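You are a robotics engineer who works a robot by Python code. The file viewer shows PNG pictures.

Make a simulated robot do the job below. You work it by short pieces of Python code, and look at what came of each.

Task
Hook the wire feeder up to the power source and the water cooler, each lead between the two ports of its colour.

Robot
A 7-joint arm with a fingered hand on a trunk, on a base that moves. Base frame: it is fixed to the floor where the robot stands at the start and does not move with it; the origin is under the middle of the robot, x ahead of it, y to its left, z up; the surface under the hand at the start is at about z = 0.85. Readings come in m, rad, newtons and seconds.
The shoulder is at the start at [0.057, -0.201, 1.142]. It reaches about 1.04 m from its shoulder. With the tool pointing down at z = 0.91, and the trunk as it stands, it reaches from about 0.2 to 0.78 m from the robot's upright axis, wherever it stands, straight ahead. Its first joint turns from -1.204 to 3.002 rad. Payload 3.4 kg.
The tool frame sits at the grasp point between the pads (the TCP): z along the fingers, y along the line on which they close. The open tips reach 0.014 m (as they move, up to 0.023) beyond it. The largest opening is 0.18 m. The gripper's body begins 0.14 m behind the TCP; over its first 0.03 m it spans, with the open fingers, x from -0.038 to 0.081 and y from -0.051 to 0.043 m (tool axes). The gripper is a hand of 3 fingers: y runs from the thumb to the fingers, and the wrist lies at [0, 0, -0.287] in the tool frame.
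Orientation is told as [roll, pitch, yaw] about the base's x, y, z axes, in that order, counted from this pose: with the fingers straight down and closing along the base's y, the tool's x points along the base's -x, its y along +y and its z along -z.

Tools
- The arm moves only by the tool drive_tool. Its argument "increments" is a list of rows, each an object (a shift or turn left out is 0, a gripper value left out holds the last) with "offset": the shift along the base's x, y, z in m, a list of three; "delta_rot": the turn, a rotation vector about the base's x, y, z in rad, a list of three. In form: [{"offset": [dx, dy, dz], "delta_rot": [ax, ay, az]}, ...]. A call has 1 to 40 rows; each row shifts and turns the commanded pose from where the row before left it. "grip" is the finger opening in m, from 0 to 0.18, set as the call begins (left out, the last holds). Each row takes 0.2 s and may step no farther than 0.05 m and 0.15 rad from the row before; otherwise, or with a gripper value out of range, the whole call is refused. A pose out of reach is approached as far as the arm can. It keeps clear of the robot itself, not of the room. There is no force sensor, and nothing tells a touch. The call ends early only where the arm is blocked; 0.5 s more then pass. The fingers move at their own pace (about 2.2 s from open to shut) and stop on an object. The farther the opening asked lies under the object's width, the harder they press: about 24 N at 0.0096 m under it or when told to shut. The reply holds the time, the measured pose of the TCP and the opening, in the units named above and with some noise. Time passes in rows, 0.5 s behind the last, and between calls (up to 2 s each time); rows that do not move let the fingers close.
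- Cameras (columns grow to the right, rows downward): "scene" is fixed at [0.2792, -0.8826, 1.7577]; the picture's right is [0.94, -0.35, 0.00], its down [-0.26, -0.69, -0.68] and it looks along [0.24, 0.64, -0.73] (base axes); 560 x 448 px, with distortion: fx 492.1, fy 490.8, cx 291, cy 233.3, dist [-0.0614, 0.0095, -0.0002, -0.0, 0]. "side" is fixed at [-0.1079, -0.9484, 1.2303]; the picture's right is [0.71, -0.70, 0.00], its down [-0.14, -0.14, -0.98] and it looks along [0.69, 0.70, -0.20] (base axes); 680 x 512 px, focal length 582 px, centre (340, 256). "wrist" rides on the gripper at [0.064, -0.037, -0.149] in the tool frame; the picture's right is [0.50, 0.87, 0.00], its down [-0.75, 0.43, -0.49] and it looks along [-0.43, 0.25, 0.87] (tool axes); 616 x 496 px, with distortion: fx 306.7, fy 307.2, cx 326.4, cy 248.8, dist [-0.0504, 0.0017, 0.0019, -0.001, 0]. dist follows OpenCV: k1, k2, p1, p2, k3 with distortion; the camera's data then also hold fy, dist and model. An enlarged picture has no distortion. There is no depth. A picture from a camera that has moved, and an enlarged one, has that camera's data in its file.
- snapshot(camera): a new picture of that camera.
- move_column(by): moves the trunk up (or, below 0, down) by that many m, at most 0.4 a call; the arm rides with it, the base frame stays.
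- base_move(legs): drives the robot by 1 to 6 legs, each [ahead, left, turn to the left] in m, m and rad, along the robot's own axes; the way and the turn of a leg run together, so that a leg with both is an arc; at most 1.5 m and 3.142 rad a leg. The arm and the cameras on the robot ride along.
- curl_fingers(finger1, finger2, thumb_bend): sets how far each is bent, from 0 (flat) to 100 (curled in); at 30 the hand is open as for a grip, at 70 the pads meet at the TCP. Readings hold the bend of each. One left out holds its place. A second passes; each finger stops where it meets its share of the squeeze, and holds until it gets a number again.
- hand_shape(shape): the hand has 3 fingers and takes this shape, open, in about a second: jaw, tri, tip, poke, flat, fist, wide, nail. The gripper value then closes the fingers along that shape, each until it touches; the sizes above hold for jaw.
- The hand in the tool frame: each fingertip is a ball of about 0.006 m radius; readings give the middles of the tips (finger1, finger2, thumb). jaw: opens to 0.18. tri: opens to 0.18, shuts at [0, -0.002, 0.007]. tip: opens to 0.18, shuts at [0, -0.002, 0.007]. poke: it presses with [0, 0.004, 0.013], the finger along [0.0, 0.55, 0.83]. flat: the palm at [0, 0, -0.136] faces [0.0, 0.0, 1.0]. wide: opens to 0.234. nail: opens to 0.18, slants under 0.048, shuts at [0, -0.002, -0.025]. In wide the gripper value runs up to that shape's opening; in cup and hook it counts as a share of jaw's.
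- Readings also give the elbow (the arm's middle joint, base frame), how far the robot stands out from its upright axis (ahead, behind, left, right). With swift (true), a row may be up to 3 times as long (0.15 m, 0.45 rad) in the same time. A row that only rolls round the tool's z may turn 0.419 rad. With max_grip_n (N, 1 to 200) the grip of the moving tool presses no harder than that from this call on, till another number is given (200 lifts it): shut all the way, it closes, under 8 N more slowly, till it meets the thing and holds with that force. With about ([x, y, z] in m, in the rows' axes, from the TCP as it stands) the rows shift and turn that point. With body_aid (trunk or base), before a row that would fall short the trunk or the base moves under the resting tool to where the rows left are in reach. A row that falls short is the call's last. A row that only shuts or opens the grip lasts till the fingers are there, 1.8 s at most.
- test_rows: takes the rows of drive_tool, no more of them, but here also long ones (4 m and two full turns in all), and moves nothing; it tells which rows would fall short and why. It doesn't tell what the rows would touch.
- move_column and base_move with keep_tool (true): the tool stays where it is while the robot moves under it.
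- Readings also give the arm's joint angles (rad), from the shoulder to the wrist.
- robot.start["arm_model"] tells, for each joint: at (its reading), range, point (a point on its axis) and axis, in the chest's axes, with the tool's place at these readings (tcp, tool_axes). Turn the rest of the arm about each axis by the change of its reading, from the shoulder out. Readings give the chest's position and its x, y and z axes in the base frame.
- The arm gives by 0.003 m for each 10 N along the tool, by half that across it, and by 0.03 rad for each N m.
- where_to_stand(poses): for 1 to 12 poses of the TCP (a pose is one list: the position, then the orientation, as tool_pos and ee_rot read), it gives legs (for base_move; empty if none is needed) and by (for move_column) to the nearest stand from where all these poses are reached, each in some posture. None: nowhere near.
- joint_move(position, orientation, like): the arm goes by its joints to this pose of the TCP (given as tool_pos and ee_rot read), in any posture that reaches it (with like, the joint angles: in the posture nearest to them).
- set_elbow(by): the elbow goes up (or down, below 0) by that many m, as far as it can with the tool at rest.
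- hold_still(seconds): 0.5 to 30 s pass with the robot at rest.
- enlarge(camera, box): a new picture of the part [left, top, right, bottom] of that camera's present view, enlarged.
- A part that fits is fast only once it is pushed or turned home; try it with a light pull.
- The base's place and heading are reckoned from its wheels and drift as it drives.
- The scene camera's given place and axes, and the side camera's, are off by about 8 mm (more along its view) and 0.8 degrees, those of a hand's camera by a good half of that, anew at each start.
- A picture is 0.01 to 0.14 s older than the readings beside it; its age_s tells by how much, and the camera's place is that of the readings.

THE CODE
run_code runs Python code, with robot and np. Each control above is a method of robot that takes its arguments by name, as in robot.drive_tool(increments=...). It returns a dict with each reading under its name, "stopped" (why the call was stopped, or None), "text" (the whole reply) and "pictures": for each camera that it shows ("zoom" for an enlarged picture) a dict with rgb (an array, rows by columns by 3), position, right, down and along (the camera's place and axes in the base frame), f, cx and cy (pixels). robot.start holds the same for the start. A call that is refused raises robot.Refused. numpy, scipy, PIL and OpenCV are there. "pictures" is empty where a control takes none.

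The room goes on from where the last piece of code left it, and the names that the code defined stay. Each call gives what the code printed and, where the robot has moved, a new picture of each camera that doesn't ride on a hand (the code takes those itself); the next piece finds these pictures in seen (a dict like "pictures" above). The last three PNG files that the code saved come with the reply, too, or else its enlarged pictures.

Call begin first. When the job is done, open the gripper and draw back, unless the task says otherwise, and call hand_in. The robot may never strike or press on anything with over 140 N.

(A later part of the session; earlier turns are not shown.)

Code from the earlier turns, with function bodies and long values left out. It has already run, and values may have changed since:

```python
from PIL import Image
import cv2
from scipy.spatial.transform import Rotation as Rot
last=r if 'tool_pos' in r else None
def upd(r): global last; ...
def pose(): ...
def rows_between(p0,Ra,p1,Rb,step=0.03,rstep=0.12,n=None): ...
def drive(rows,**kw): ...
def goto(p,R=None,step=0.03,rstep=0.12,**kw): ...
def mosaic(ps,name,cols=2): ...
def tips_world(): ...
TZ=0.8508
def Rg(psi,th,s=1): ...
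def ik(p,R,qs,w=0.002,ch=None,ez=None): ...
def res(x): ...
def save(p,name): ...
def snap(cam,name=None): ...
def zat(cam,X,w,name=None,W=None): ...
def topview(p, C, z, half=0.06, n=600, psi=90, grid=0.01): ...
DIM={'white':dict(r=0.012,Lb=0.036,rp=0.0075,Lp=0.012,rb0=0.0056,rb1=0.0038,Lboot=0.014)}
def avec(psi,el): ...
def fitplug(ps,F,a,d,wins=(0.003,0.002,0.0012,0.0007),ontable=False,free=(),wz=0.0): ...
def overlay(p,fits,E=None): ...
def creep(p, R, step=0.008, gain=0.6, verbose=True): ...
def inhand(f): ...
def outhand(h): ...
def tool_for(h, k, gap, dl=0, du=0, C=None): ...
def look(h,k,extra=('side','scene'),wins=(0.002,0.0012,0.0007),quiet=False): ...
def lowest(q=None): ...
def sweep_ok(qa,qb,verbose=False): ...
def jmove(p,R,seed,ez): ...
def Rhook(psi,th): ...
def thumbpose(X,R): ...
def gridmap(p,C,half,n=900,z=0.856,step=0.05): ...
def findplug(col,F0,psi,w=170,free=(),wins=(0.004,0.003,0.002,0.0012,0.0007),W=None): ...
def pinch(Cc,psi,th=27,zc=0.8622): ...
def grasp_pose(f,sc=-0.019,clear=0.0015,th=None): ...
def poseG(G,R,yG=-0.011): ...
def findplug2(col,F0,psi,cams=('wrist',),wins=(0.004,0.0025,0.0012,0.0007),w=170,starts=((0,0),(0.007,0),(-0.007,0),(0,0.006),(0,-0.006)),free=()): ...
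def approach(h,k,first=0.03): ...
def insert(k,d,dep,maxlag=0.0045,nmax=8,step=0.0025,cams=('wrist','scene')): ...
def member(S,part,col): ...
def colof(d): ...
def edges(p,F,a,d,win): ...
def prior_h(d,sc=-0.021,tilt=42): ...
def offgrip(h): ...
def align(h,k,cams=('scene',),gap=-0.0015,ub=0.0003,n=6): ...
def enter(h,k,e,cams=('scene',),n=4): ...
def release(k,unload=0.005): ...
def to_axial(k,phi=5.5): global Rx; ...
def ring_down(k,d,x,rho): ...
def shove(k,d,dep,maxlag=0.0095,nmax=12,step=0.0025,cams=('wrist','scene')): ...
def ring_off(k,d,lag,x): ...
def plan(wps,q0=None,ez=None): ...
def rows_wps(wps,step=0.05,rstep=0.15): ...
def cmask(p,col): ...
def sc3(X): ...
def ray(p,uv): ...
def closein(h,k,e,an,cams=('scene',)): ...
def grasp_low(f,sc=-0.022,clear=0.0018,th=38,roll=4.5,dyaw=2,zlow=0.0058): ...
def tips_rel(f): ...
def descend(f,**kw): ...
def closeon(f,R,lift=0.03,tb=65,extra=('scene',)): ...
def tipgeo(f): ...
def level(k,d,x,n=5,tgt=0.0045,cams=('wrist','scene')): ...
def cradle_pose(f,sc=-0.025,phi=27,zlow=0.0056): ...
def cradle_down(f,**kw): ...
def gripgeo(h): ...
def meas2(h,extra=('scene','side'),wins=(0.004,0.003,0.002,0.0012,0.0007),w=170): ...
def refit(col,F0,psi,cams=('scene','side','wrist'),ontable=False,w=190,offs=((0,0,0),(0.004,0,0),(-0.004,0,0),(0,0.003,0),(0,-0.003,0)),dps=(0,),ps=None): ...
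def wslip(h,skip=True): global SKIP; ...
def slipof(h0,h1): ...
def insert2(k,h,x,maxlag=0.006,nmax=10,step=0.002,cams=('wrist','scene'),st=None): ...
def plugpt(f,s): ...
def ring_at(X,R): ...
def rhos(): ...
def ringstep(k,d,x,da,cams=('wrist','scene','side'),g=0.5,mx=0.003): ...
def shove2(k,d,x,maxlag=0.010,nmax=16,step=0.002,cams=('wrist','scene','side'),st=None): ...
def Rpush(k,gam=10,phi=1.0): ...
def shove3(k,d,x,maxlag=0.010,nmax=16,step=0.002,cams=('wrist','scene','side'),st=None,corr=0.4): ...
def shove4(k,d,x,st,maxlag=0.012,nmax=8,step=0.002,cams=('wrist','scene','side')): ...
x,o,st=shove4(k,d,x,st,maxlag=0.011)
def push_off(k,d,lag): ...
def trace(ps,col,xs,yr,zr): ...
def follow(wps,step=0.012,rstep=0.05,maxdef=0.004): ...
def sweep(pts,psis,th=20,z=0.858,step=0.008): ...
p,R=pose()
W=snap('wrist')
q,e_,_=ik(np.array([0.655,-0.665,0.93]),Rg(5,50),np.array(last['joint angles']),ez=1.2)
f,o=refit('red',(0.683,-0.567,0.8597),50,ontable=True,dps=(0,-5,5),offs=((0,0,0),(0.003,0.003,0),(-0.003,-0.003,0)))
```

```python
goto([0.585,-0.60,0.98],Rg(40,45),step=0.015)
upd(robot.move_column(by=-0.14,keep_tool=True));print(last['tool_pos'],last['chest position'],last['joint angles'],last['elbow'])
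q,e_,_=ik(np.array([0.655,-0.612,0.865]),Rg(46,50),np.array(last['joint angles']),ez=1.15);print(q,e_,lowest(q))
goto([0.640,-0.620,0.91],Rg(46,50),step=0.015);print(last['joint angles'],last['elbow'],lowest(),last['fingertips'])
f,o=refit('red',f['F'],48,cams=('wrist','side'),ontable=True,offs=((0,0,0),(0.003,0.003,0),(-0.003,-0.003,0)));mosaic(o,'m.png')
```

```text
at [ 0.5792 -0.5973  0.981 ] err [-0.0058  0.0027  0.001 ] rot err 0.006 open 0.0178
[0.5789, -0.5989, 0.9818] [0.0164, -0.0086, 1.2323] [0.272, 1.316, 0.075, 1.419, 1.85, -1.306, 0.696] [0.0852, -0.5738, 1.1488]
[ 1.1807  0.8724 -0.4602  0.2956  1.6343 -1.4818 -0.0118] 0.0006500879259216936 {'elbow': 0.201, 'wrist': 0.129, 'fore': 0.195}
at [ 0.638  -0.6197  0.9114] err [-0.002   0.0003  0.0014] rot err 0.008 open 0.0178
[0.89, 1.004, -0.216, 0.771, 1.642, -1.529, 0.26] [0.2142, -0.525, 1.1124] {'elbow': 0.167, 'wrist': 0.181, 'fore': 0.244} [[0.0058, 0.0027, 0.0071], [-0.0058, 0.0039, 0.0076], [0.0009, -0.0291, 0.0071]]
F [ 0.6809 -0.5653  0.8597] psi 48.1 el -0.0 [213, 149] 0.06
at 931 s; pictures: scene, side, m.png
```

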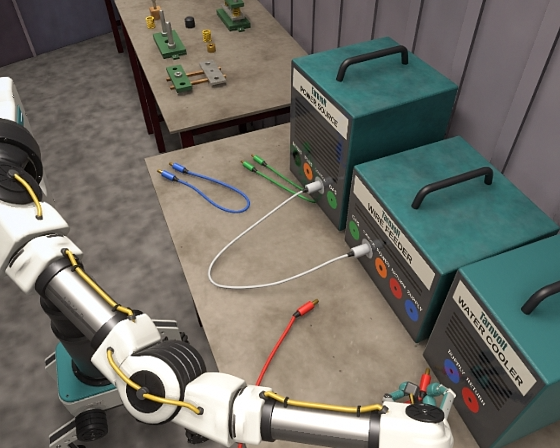

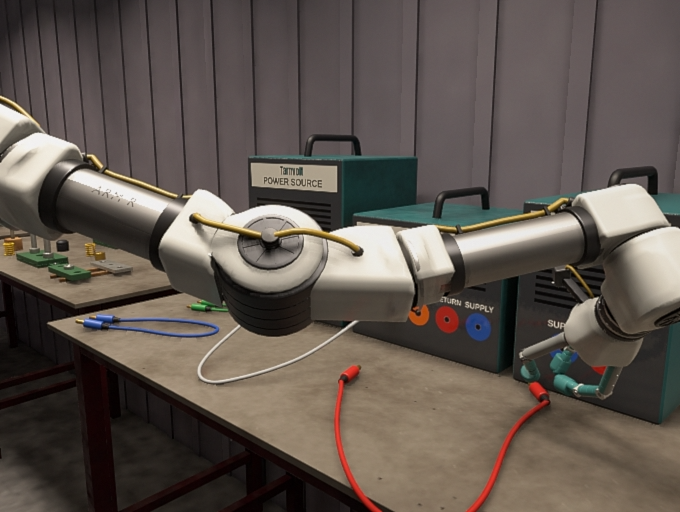

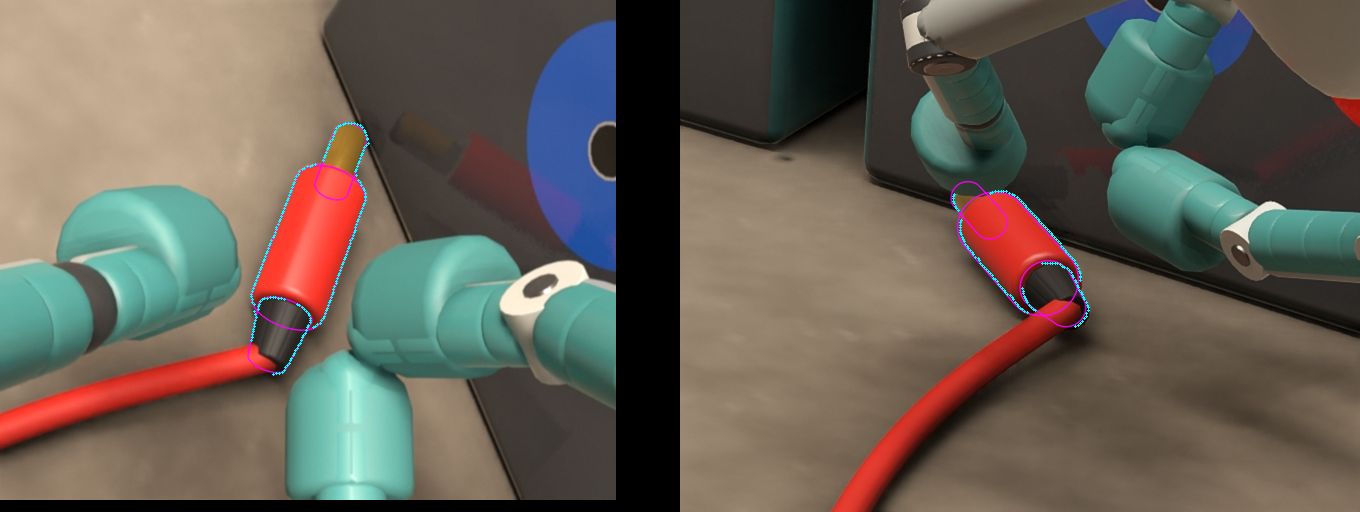

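```python
upd(robot.move_column(by=-0.05,keep_tool=True));print(last['tool_pos'],last['chest position'])
def boot_pose(f,th=48,roll=5,dyaw=-3,gap=0.0052,lat=0.0145,zlow=0.0056):
    ft=np.array(last['fingertips']);a=avec(np.radians(f['psi']),0);l_=np.array([-a[1],a[0],0]);d=f['d']
    R=Rot.from_rotvec(-np.radians(roll)*a).as_matrix()@Rg(f['psi']+dyaw,th);T=ft@R.T
    p=f['F']-(d['Lb']+gap+T[0]@a)*a-(lat+T[:2].mean(0)@l_)*l_
    p[2]=TZ+zlow-T[1:,2].min()
    return p,R
def boot_down(f,**kw):
    pg,R=boot_pose(f,**kw)
    q,e_,_=ik(pg,R,np.array(last['joint angles']),ez=last['elbow'][2]);print(q.round(2),'%.4f'%e_,lowest(q))
    goto(pg+[0,0,0.024],R,step=0.012)
    ok=creep(pg+[0,0,0.003],R,step=0.007,verbose=False);print(ok,tips_rel(f))
    return pg,R
pg,R=boot_down(f)
f1,o=refit('red',f['F'],f['psi'],cams=('wrist',),ontable=False,offs=((0,0,0),),w=170);gripgeo(inhand(f1))
mosaic(o+[zat('side',f['F']-0.03*f['a'],114)],'m.png')
```

```text
[0.6374, -0.6194, 0.9119] [0.0274, -0.0079, 1.1811]
[ 0.84  1.14 -0.44  0.99  1.86 -1.29  0.32] 0.0000 {'elbow': 0.126, 'wrist': 0.135, 'fore': 0.195}
at [ 0.6578 -0.6104  0.8877] err [ 0.0029 -0.0004 -0.0017] rot err 0.002 open 0.0178
True [[-41.3, -14.4, 7.7], [-48.7, -16.0, -1.2], [-42.9, 17.1, 1.3]]
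F [ 0.6823 -0.5654  0.8604] psi 48.1 el 0.4 [202] 0.03
  tips in plug frame [[-42.1, -13.4, 7.2], [-49.6, -14.9, -1.6], [-43.7, 18.1, 0.8]] angles [28. -6.  3.] dist [15.2 15.  18.2]
at 937 s; pictures: scene, side, m.png
```

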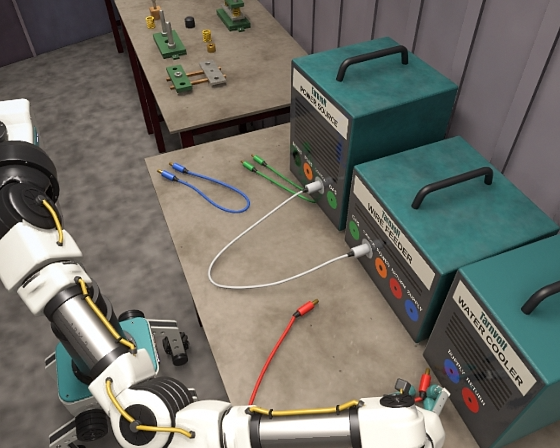

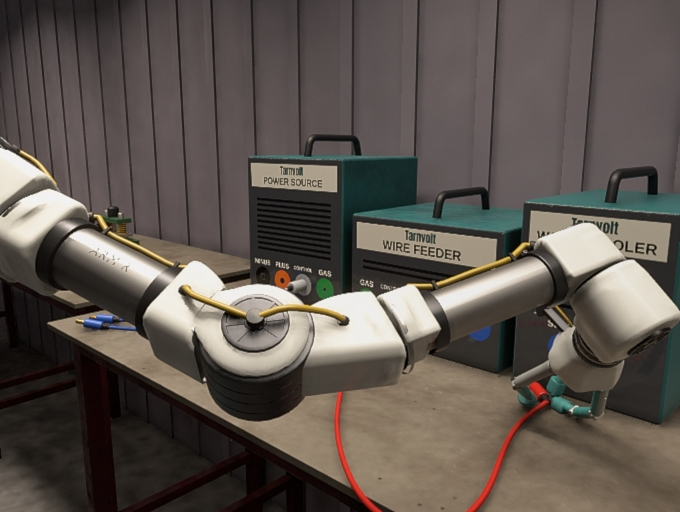

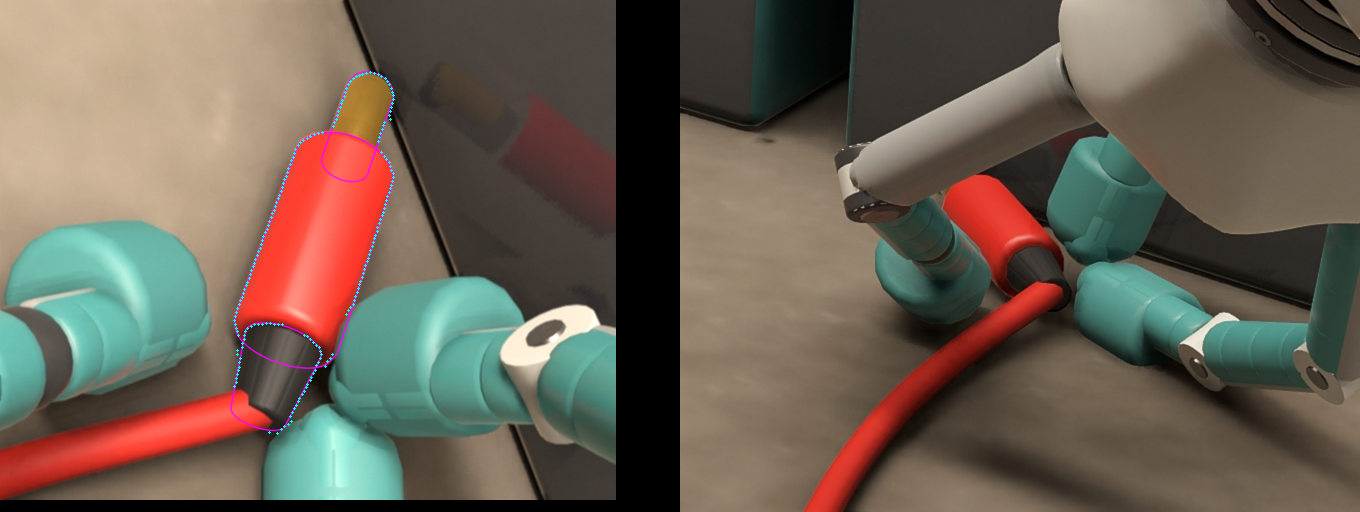

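```python
a=f['a'];l_=np.array([-a[1],a[0],0])
drive([{'offset':(0.001*l_+[0,0,-0.001]).tolist()}]*2);print(tips_rel(f))
upd(robot.curl_fingers(thumb_bend=73));upd(robot.hold_still(seconds=0.5));print(last['fingertips'],last['bend'],tips_rel(f))
h=inhand(f);ft=np.array(last['fingertips'])
drive([{'offset':[-0.004,0,0.005]}]*5)
def refit_h(h,cams=('wrist','side'),w=190,rots=((0,0),(0,-8),(0,8),(8,0),(-8,0)),piv=-0.045):
    F,a=outhand(h);ps=[zat(c,F-0.018*a,{'side':114,'scene':94,'wrist':w}[c]) for c in cams];best=None;P=F+piv*a
    psi,el=np.arctan2(a[1],a[0]),np.arcsin(a[2])
    for de,dp in rots:
        a2=avec(psi+np.radians(dp),el+np.radians(de))
        try: f=fitplug(ps,P-piv*a2,a2,h['d'],wins=(0.004,0.003,0.002,0.0012,0.0007))
        except Exception as ex: continue
        if best is None or sum(f['n'])>sum(best['n']): best=f
        if best['n'][0]>165 and best['med']<0.1: break
    f=best;h2=inhand(f)
    print('plug F',f['F'],'psi %.1f el %.1f'%(f['psi'],f['el']),'n',f['n'],'med %.2f'%f['med'],'tilt %.1f skew %.1f'%(np.degrees(np.arctan2(h2['a'][2],h2['a'][0])),np.degrees(np.arcsin(h2['a'][1]))));gripgeo(h2)
    return h2,f,[overlay(p,[f],e) for p,e in zip(ps,f['E'])]
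h,f2,o=refit_h(h);print(last['fingertips']);mosaic(o,'m.png')
```

```text
[[-44.1, -13.1, 6.6], [-50.2, -13.9, -2.2], [-45.7, 18.4, 0.2]]
[[0.0075, -0.0046, 0.006], [-0.0071, 0.0048, 0.0093], [-0.0001, -0.0118, 0.0076]] [71.0, 68.0, 68.0] [[-42.1, -4.5, 10.8], [-49.8, -14.7, -1.4], [-45.6, 2.2, 3.4]]
plug F [ 0.6728 -0.5568  0.8681] psi 52.5 el -8.1 n [7, 47] med 0.14 tilt 55.8 skew -7.6
  tips in plug frame [[-59.1, -7.0, 15.9], [-67.5, -8.7, 7.4], [-65.0, -0.9, 10.2]] angles [66. 40. 85.] dist [17.4 11.4 10.2]
[[0.0073, 0.0046, 0.0076], [-0.0044, 0.0068, 0.0057], [-0.0008, -0.0011, 0.005]]
at 942 s; pictures: scene, side, m.png
```

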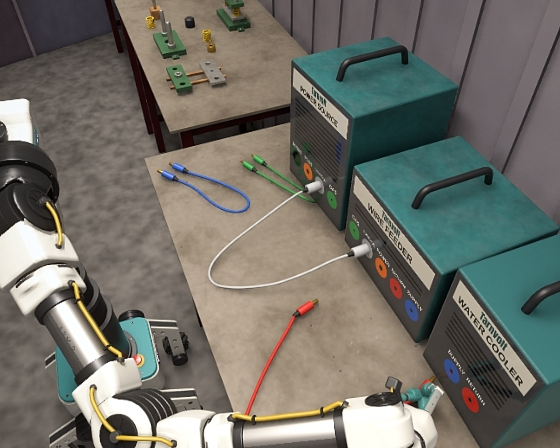

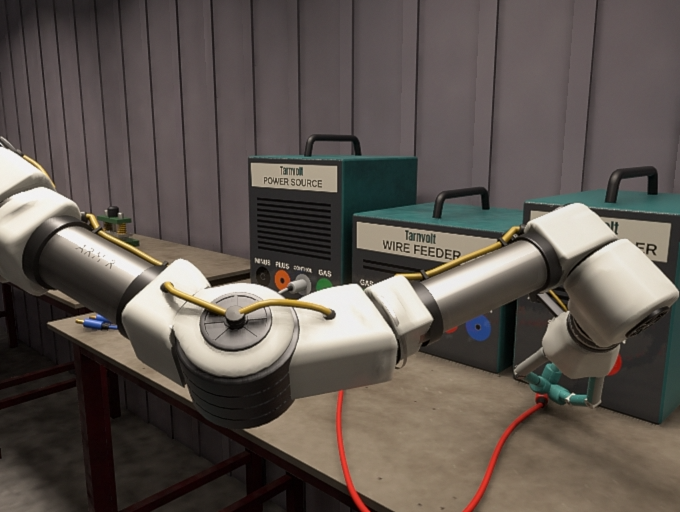

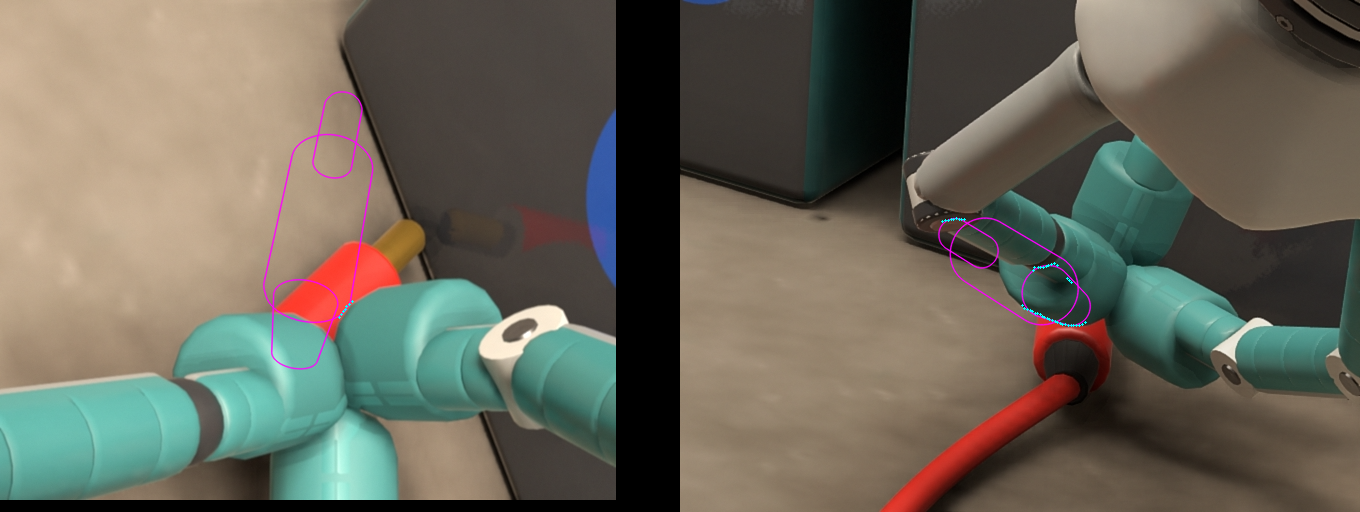

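```python
p,R=pose();goto(p+[-0.005,0,0.025],R,step=0.01)
upd(robot.curl_fingers(finger1=67,finger2=67,thumb_bend=57));upd(robot.curl_fingers(finger1=70,finger2=70,thumb_bend=57.5))
goto([0.635,-0.622,0.915],Rg(20,45),step=0.015);print(last['joint angles'],last['elbow'],lowest(),last['fingertips'])
W=snap('wrist');Image.fromarray(gridmap(W,(0.65,-0.60),0.06,n=600,z=0.8597,step=0.02)).save('g.png')
def autoplug(col,C,half=0.06,p=None,pick=None):
    # first guess of a lying plug from the brass pin and the body's colour in a top view
    d=DIM[col];z=TZ+d['r'];p=snap('wrist') if p is None else p;n=int(half*2/0.0004)
    im,mp=topview(p,C,z,half=half,n=n,psi=90);S=im.astype(float)
    m=member(S,'body',col).astype(np.uint8);r=int(d['r']*0.7/0.0004)
    m=cv2.morphologyEx(m,cv2.MORPH_OPEN,cv2.getStructuringElement(cv2.MORPH_ELLIPSE,(2*r+1,2*r+1)))
    N,lab,stt,cen=cv2.connectedComponentsWithStats(m);out=[]
    for i in range(1,N):
        v,u_=np.nonzero(lab==i);X=np.array([mp(a_,b_) for a_,b_ in zip(u_[::7],v[::7])]);c=X.mean(0);w,V=np.linalg.eigh(np.cov((X-c)[:,:2].T));ax=V[:,1]
        out.append((c,np.degrees(np.arctan2(ax[1],ax[0])),len(v)*0.16,np.sqrt(12*w)*1000));print('blob',c.round(4),'axis %.0f area %d'%(out[-1][1],out[-1][2]),out[-1][3].round(0))
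    return out
bl=autoplug('red',(0.65,-0.60),p=W)
```

```text
at [ 0.6273 -0.6094  0.9169] err [-0.0012  0.0006  0.0005] rot err 0.000 open 0.0
at [ 0.636  -0.6212  0.9147] err [ 0.001   0.0008 -0.0003] rot err 0.007 open 0.0245
[0.251, 1.311, 0.023, 1.536, 1.611, -1.03, 1.119] [0.0935, -0.5733, 1.0871] {'elbow': 0.141, 'wrist': 0.203, 'fore': 0.238} [[0.0057, 0.0022, 0.0081], [-0.0054, 0.0028, 0.0065], [-0.0003, -0.0358, 0.0068]]
blob [ 0.6657 -0.5855  0.8596] axis -149 area 626 [17. 37.]
at 946 s; pictures: scene, side, g.png
```

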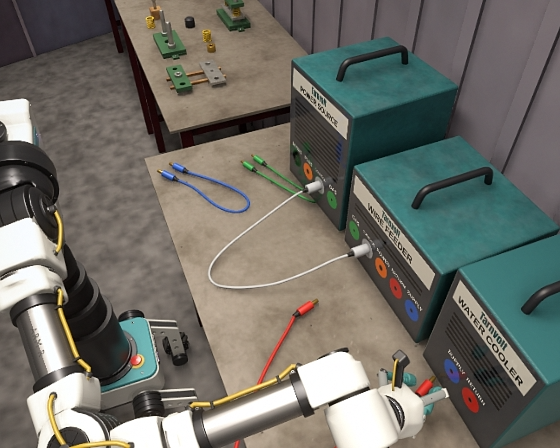

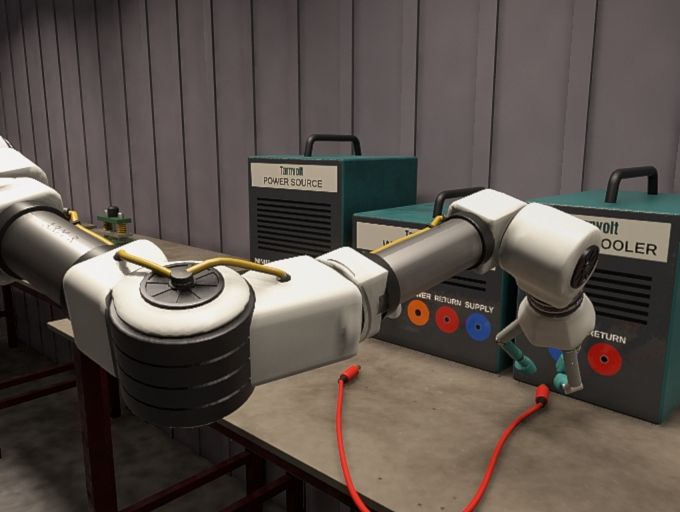

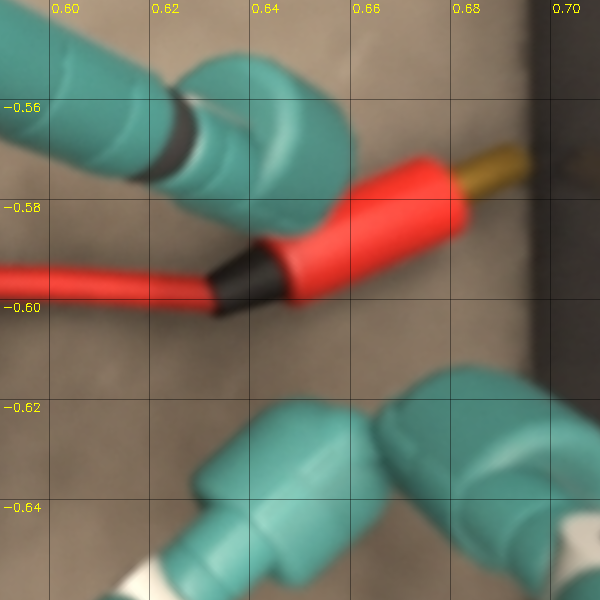

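```python
def bodygrip(f,sc=-0.023,th=45,roll=5.0,dyaw=2,tb1=63,tb=70,clear=0.0028):
    pg,R=descend(f,sc=sc,th=th,roll=roll,clear=clear,zlow=0.0048,dyaw=dyaw)
    upd(robot.curl_fingers(thumb_bend=tb1));print(tips_rel(f))
    dz=np.clip((TZ+0.0056)-tips_world()[1:,2].max(),-0.002,0)
    if dz<-0.0006 and f['d']['r']<0.0105: drive([{'offset':[0,0,dz/2]}]*2);print(tips_rel(f))
    upd(robot.curl_fingers(thumb_bend=tb));print(last['fingertips'],last['bend'],tips_rel(f))
    h=inhand(f);ft=np.array(last['fingertips']);h['F'][1]=(ft[:2,1].mean()+ft[2,1])/2+0.002
    return h,R
f,o=refit('red',(0.680,-0.579,0.8597),25,cams=('wrist','side'),ontable=True,offs=((0,0,0),(0.002,0,0)))
h,R=bodygrip(f,dyaw=-3)
drive([{'offset':[-0.004,0,0.006]}]*5)
h,f2,o=refit_h(h,cams=('wrist','scene'),piv=-0.023);print(last['fingertips']);mosaic(o,'m.png')
```

```text
F [ 0.6776 -0.5795  0.8596] psi 25.9 el 0.0 [172, 138] 0.12
at [ 0.6584 -0.6039  0.8904] err [-0.0004  0.0014  0.0005] rot err 0.003 open 0.0245
True [[-17.9, -18.1, 4.7], [-26.6, -19.2, -1.7], [-21.4, 19.5, -1.7]]
settled 1 err mm [ 0.5 -0.4 -1.6] rot [-0.002  0.001  0.002]
tips a,l,u [[-18.4, -17.6, 5.4], [-27.0, -18.7, -0.4], [-22.3, 19.6, -1.4]] [[0.0067, 0.0026, 0.0077], [-0.0036, 0.0037, 0.0058], [-0.0001, -0.0348, 0.0061]] {'elbow': 0.106, 'wrist': 0.148, 'fore': 0.182}
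[[-18.6, -18.4, 6.7], [-29.9, -18.0, -1.3], [-20.3, 8.2, -1.7]]
[[-19.5, -18.4, 6.7], [-26.4, -19.7, -1.5], [-21.2, 8.3, -2.1]]
[[0.0064, 0.0046, 0.0068], [-0.0042, 0.0062, 0.0083], [-0.0006, -0.0202, 0.0099]] [69.0, 70.0, 66.0] [[-19.2, -18.5, 7.2], [-25.6, -20.5, -1.3], [-20.6, 5.7, -2.0]]
plug F [ 0.6636 -0.5897  0.8756] psi 12.8 el -1.4 n [196, 90] med 0.09 tilt 47.5 skew 9.7
  tips in plug frame [[-19.1, -10.5, 12.2], [-27.1, -14.0, 3.5], [-22.9, 12.9, 2.3]] angles [49. 14. 10.] dist [16.1 14.4 13.1]
[[0.0056, 0.0031, 0.0069], [-0.0066, 0.0044, 0.0068], [0.0002, -0.0214, 0.0123]]
at 958 s; pictures: scene, side, m.png
```

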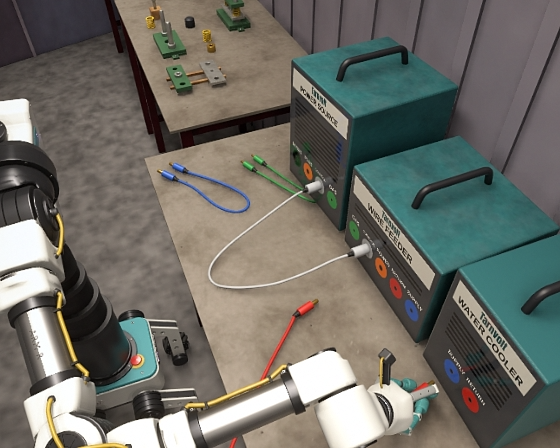

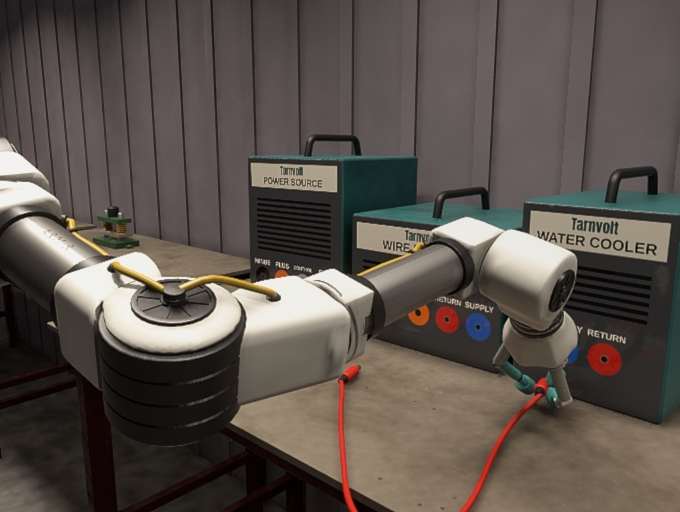

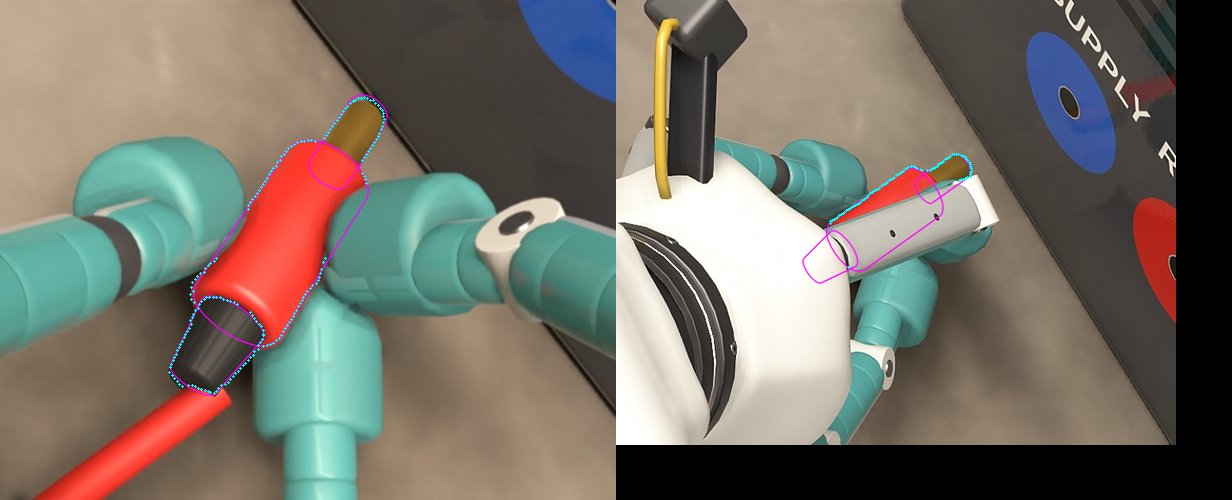

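```python
h1,f2,o=refit_h(h,cams=('wrist',),piv=-0.023);print((h1['F']*1000).round(1),(st['h0']['F']*1000).round(1) if 'h0' in st else '')
h2,f2,o=refit_h(h1,cams=('wrist','side'),piv=-0.023);print((h2['F']*1000).round(1))
mosaic(o,'m.png')
```

```text
plug F [ 0.6642 -0.5923  0.8768] psi 17.0 el -0.3 n [189] med 0.09 tilt 46.1 skew 5.7
  tips in plug frame [[-19.4, -6.5, 11.3], [-27.7, -9.4, 2.8], [-21.7, 17.1, 1.5]] angles [60. 17.  5.] dist [13.   9.8 17.2]
[11.8 -2.4 28.7] 
plug F [ 0.6619 -0.592   0.8804] psi 17.0 el -1.6 n [178, 105] med 0.10 tilt 47.4 skew 5.6
  tips in plug frame [[-17.4, -7.4, 7.3], [-25.6, -10.3, -1.3], [-19.5, 16.3, -2.5]] angles [45. -7. -9.] dist [10.4 10.4 16.4]
[13.  -3.2 24.7]
at 958 s; pictures: m.png
```

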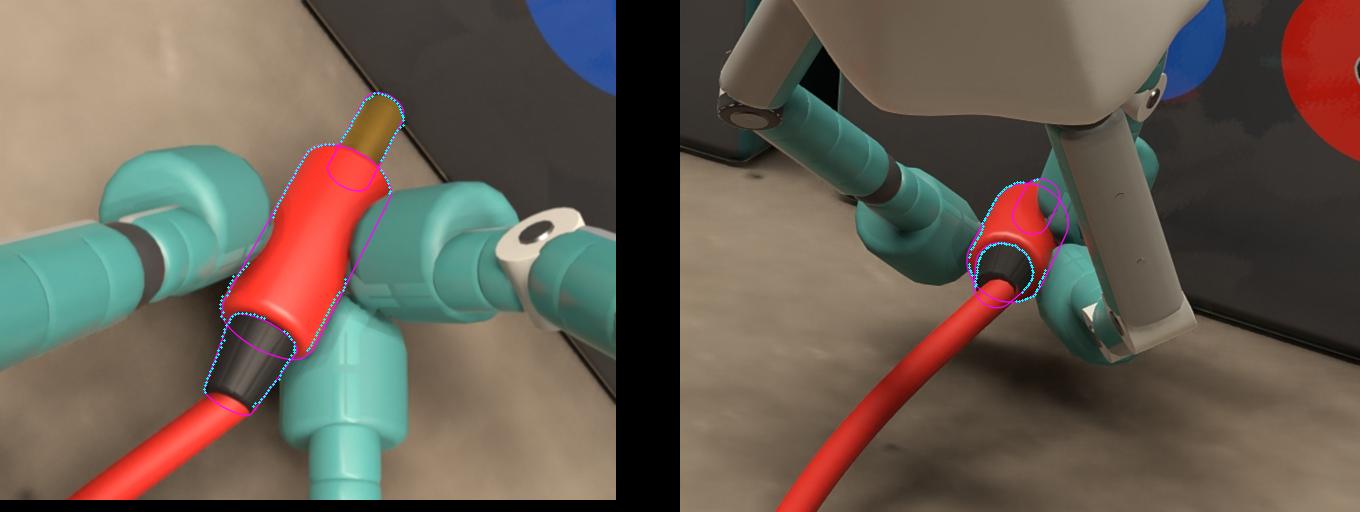

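```python
import inspect
print(last['text'] if 'text' in last else last)
S=snap('scene');D=snap('side');W=snap('wrist')
from PIL import Image
Image.fromarray(S['rgb']).resize((1120,896)).save('a.png');Image.fromarray(D['rgb']).resize((1360,1024)).save('b.png');Image.fromarray(W['rgb']).resize((1232,992)).save('c.png')
```

```text
time: 958.2
tool_pos: [0.6382, -0.6046, 0.8888]
ee_rot: [0.124, 0.786, -2.657]
opening: 0.0116
shape: fingers
bend: [70.0, 70.0, 67.0]
fingertips: [[0.0056, 0.0031, 0.0069], [-0.0066, 0.0044, 0.0068], [0.0002, -0.0214, 0.0123]]
joint angles: [0.143, 1.292, 0.056, 1.6, 1.552, -0.935, 1.077]
elbow: [0.0818, -0.5716, 1.0768]
joints allow a turn about the tool's z of: [1.92, -4.014]
trunk travel left (down, up): [-0.289, 0.253]
robot x, y, heading: [-0.0002, -0.0027, 0.001]
stands out: [0.659, 0.256, 0.237, 0.717]
chest position: [0.0272, -0.0082, 1.183]
chest axes: [[0.9964, 0.0006, -0.0849], [0.0, 1.0, 0.0067], [0.0849, -0.0066, 0.9964]]
at 958 s; pictures: a.png, b.png, c.png
```

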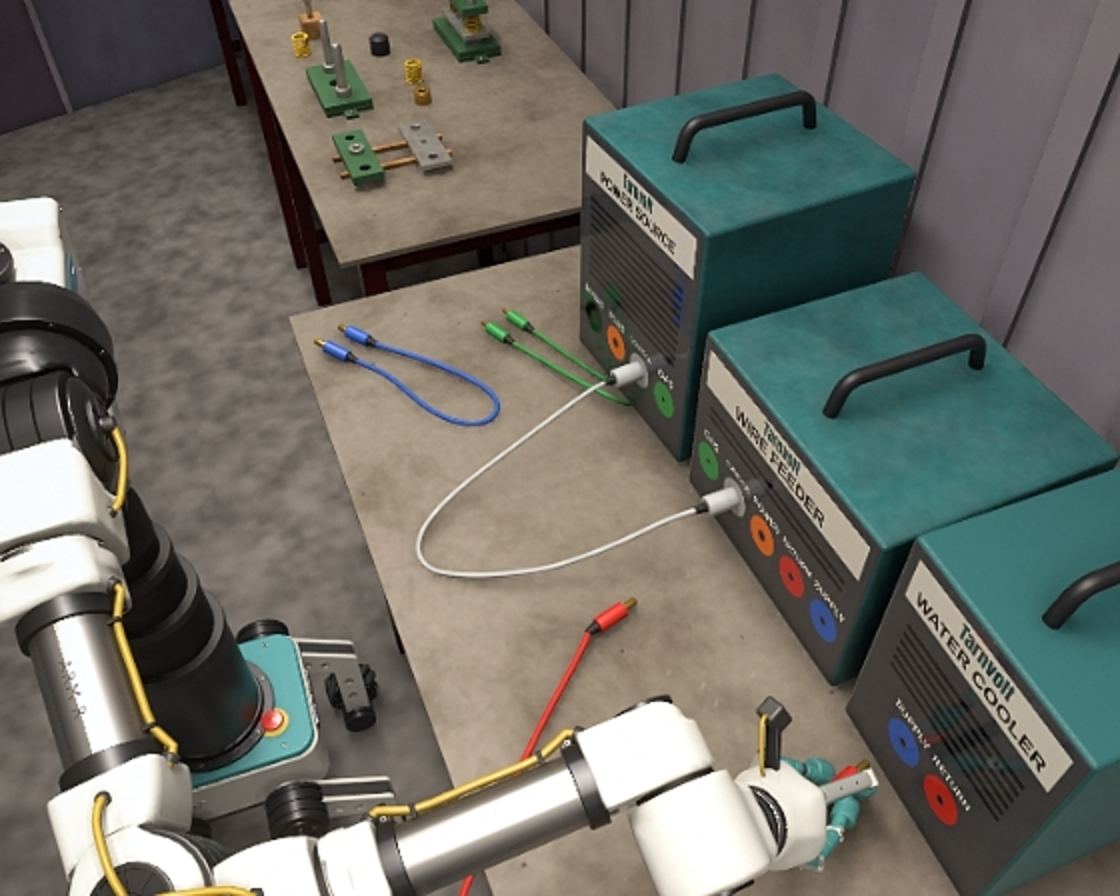

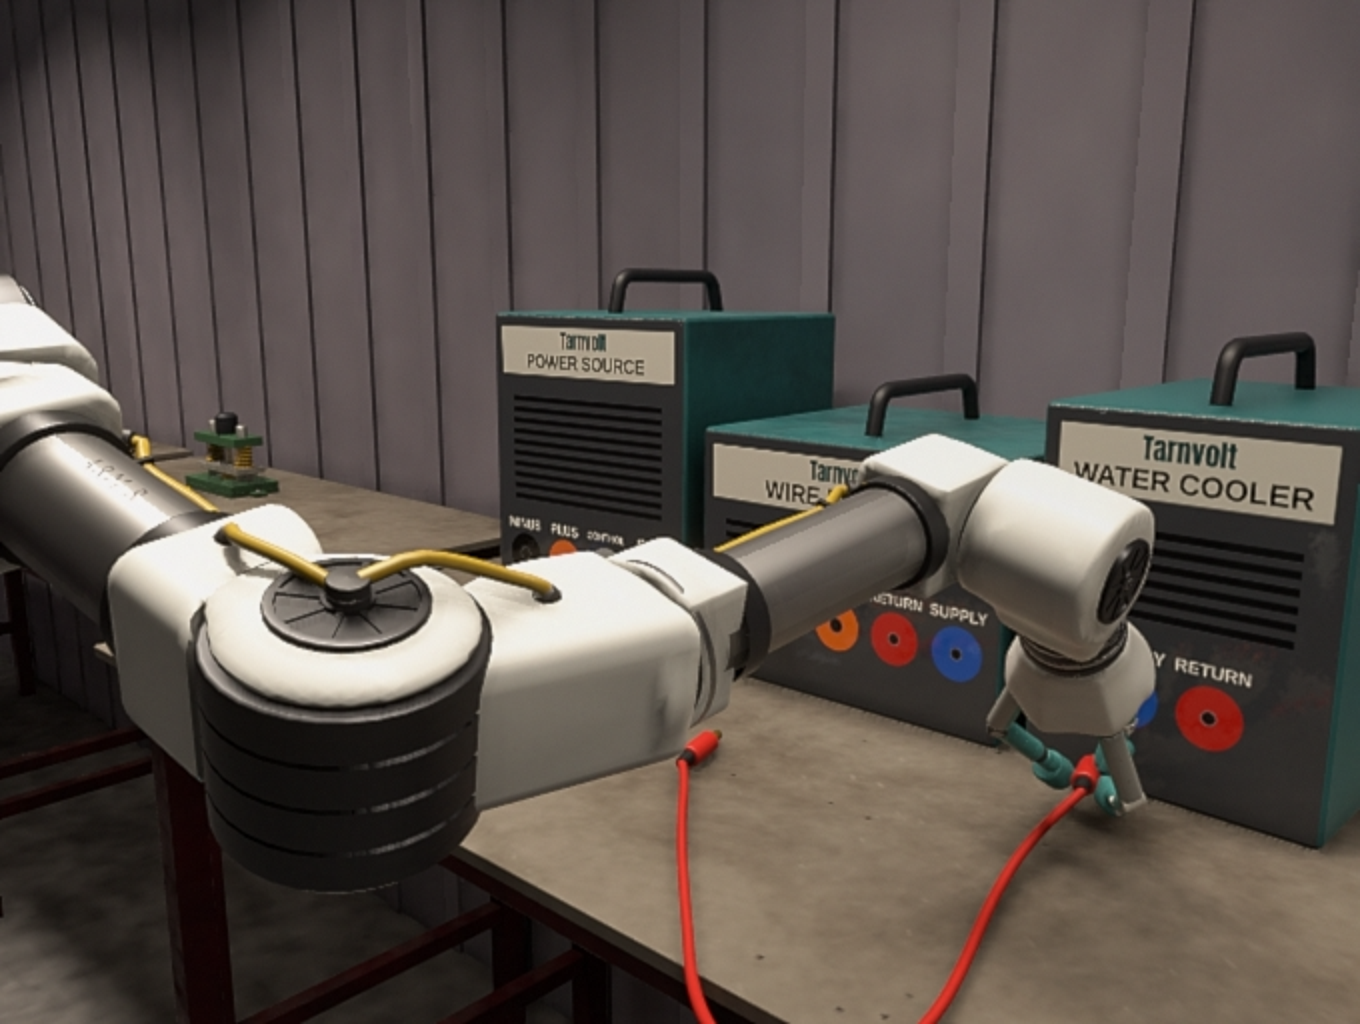

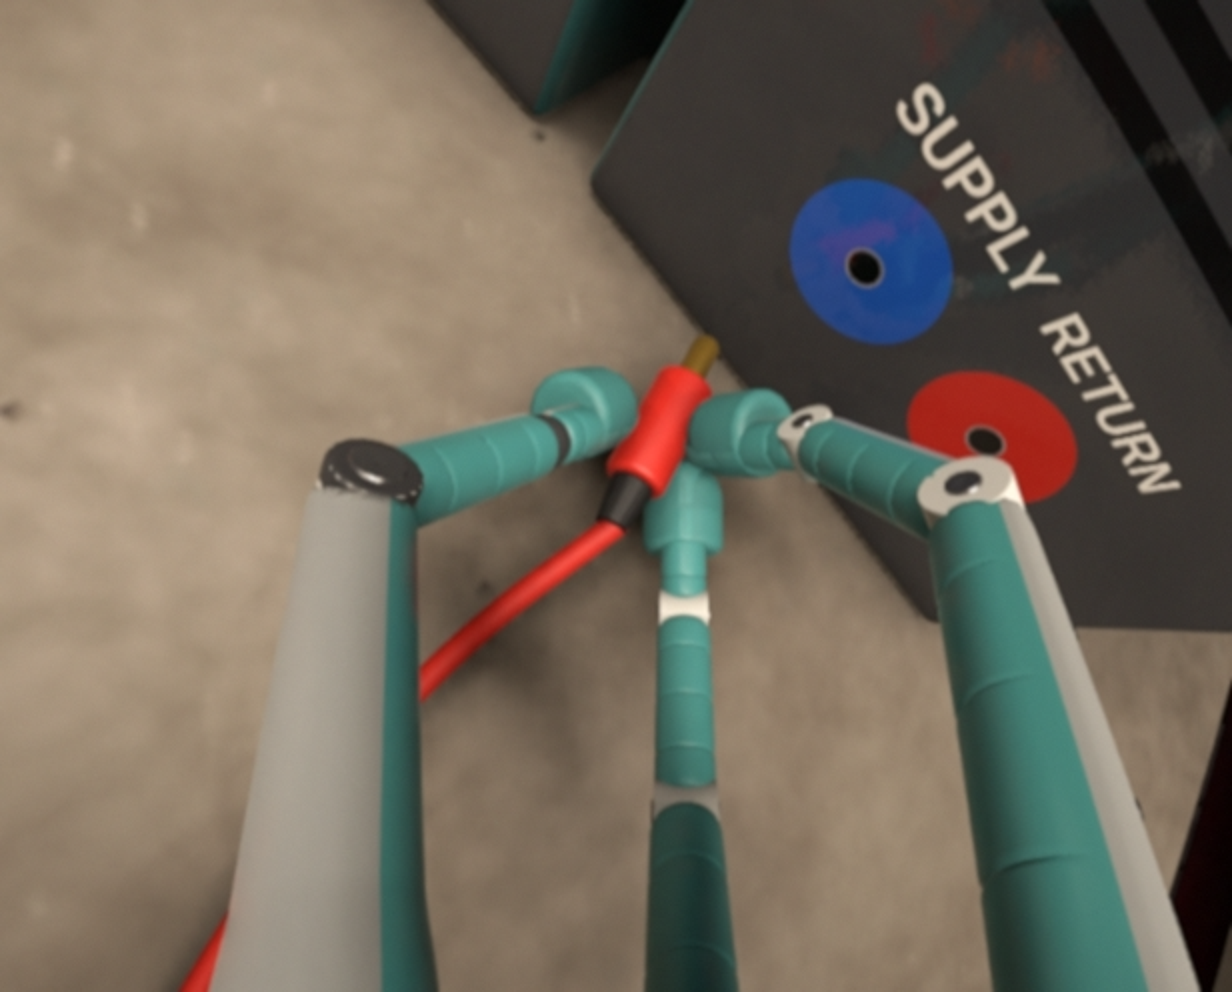

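```python
k='C_red';d=DIM['red']
h,f,o=refit_h(h2)
mosaic(o,'a.png')
p,R=tool_for(h,k,0.020)
p0,R0=pose()
print(p,np.degrees(Rot.from_matrix(R@R0.T).as_rotvec()))
print(robot.test_rows(increments=rows_between(p0,R0,p,R))['text'])
```

```text
plug F [ 0.6619 -0.592   0.8804] psi 16.9 el -1.7 n [179, 104] med 0.11 tilt 47.4 skew 5.6
  tips in plug frame [[-17.4, -7.4, 7.3], [-25.6, -10.3, -1.3], [-19.5, 16.2, -2.5]] angles [45. -7. -9.] dist [10.4 10.4 16.4]
[ 0.6382 -0.6631  0.9317] [  5.2963  -0.8508 -16.1744]
every row is in reach
fingertips at the last pose, as now bent (base frame): [[0.65, -0.67, 0.931], [0.643, -0.672, 0.921], [0.645, -0.646, 0.925]]
at 958 s; pictures: scene, side, a.png
```

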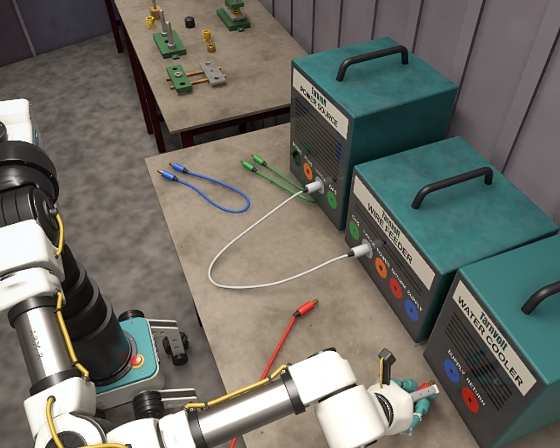

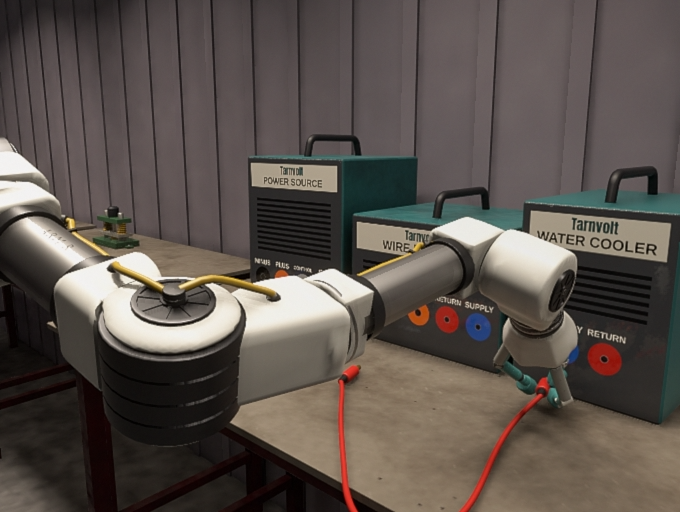

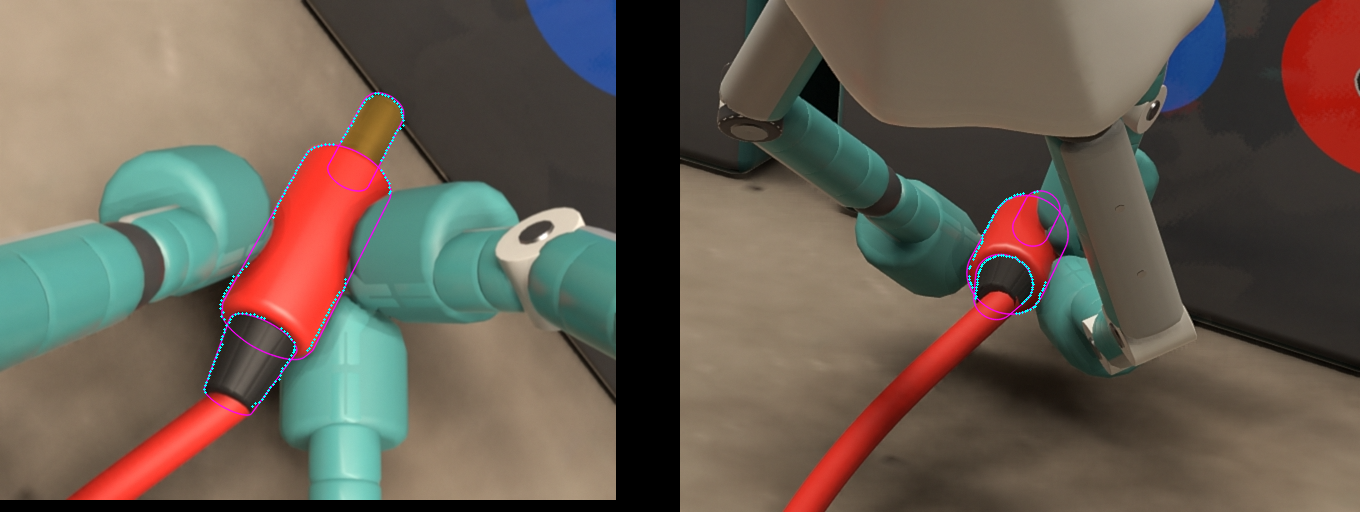

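```python
goto(p,R,step=0.012,rstep=0.05)
h,f,o=refit_h(h)
h,e,an,o=look(h,k,extra=('side','scene'))
mosaic(o,'a.png')
print(last['fingertips'],last['bend'])
```

```text
at [ 0.6398 -0.6437  0.9156] err [ 0.0016  0.0194 -0.0161] rot err 0.947 open 0.0
plug F [ 0.6468 -0.6633  0.8987] psi -65.9 el -18.8 n [23, 19] med 0.16 tilt 51.5 skew 25.0
  tips in plug frame [[-17.8, 5.6, 12.0], [-15.0, -5.5, 11.7], [-21.3, 14.7, 5.3]] angles [65. 65. 20.] dist [13.2 13.  15.6]
tip a,l,u [-49.5 -22.  -29.4] yaw,el [-69.4 -16.1] n [29, 19, 32] shift [0.7 0.4 0.7] | in hand [ 6.8 14.3 21.3] tilt 47.9 skew 26.8
[[0.0066, -0.001, 0.0057], [0.0071, 0.01, 0.0026], [-0.0002, -0.0091, 0.011]] [71.0, 72.0, 70.0]
at 967 s; pictures: scene, side, a.png
```

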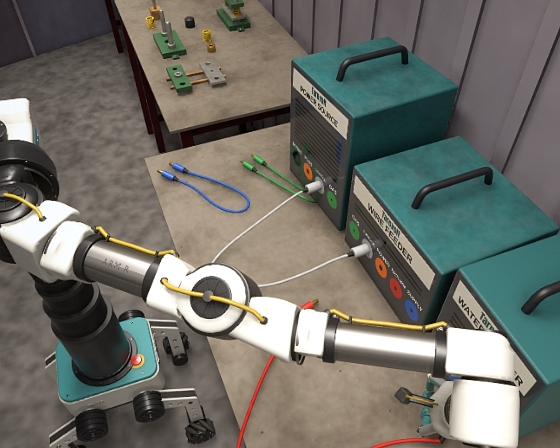

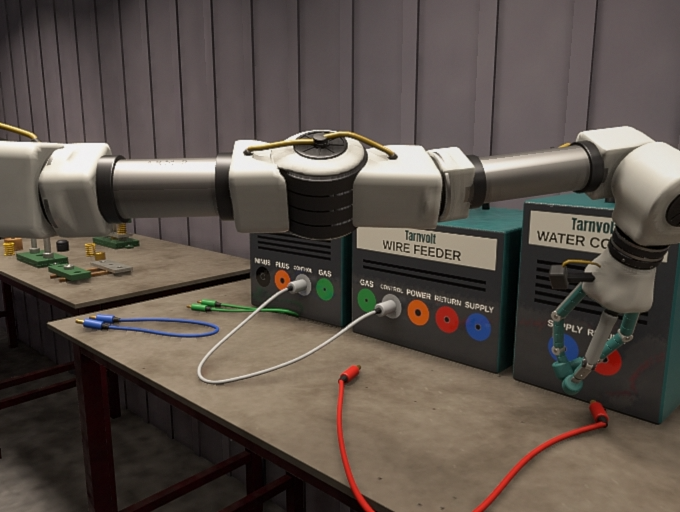

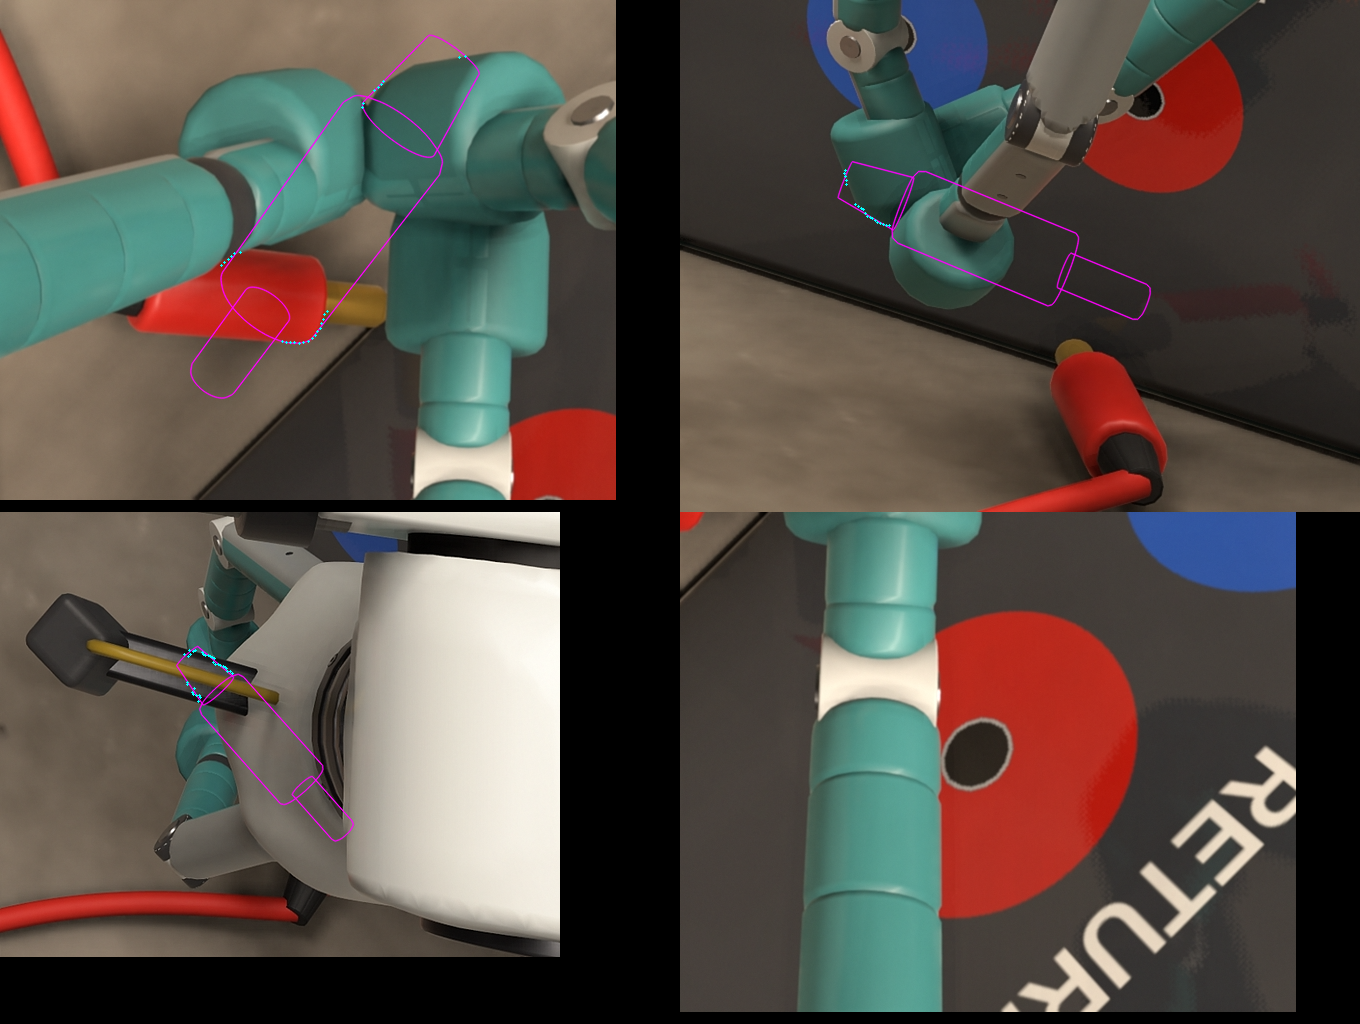

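```python
print(last['text'])
print(p,R)
print(pose())
```

```text
time: 966.7
tool_pos: [0.6398, -0.6437, 0.9156]
ee_rot: [0.362, 0.254, -1.126]
opening: 0.0
shape: fingers
bend: [71.0, 72.0, 70.0]
fingertips: [[0.0066, -0.001, 0.0057], [0.0071, 0.01, 0.0026], [-0.0002, -0.0091, 0.011]]
joint angles: [1.606, 0.846, -1.042, 0.309, 1.527, -1.684, -0.923]
elbow: [0.3198, -0.4716, 1.1844]
out of reach, approached as far as the arm can: row 3 (row 3: the arm is stretched; short by 0.003 m and 0.052 rad)
joints allow a turn about the tool's z of: [3.84, -2.094]
trunk travel left (down, up): [-0.289, 0.253]
robot x, y, heading: [-0.0001, -0.0028, 0.001]
stands out: [0.681, 0.255, 0.237, 0.808]
chest position: [0.0282, -0.0075, 1.1821]
chest axes: [[0.9964, 0.0006, -0.085], [0.0, 1.0, 0.0066], [0.085, -0.0066, 0.9964]]
[ 0.6382 -0.6631  0.9317] [[ 0.6723  0.1122  0.7317]
 [ 0.0775 -0.9937  0.0812]
 [ 0.7362  0.0021 -0.6768]]
(array([ 0.6398, -0.6437,  0.9156]), array([[ 0.3963, -0.6697,  0.6281],
       [-0.6982, -0.664 , -0.2675],
       [ 0.5962, -0.3325, -0.7308]]))
at 967 s; pictures: none, as the robot has not moved
```

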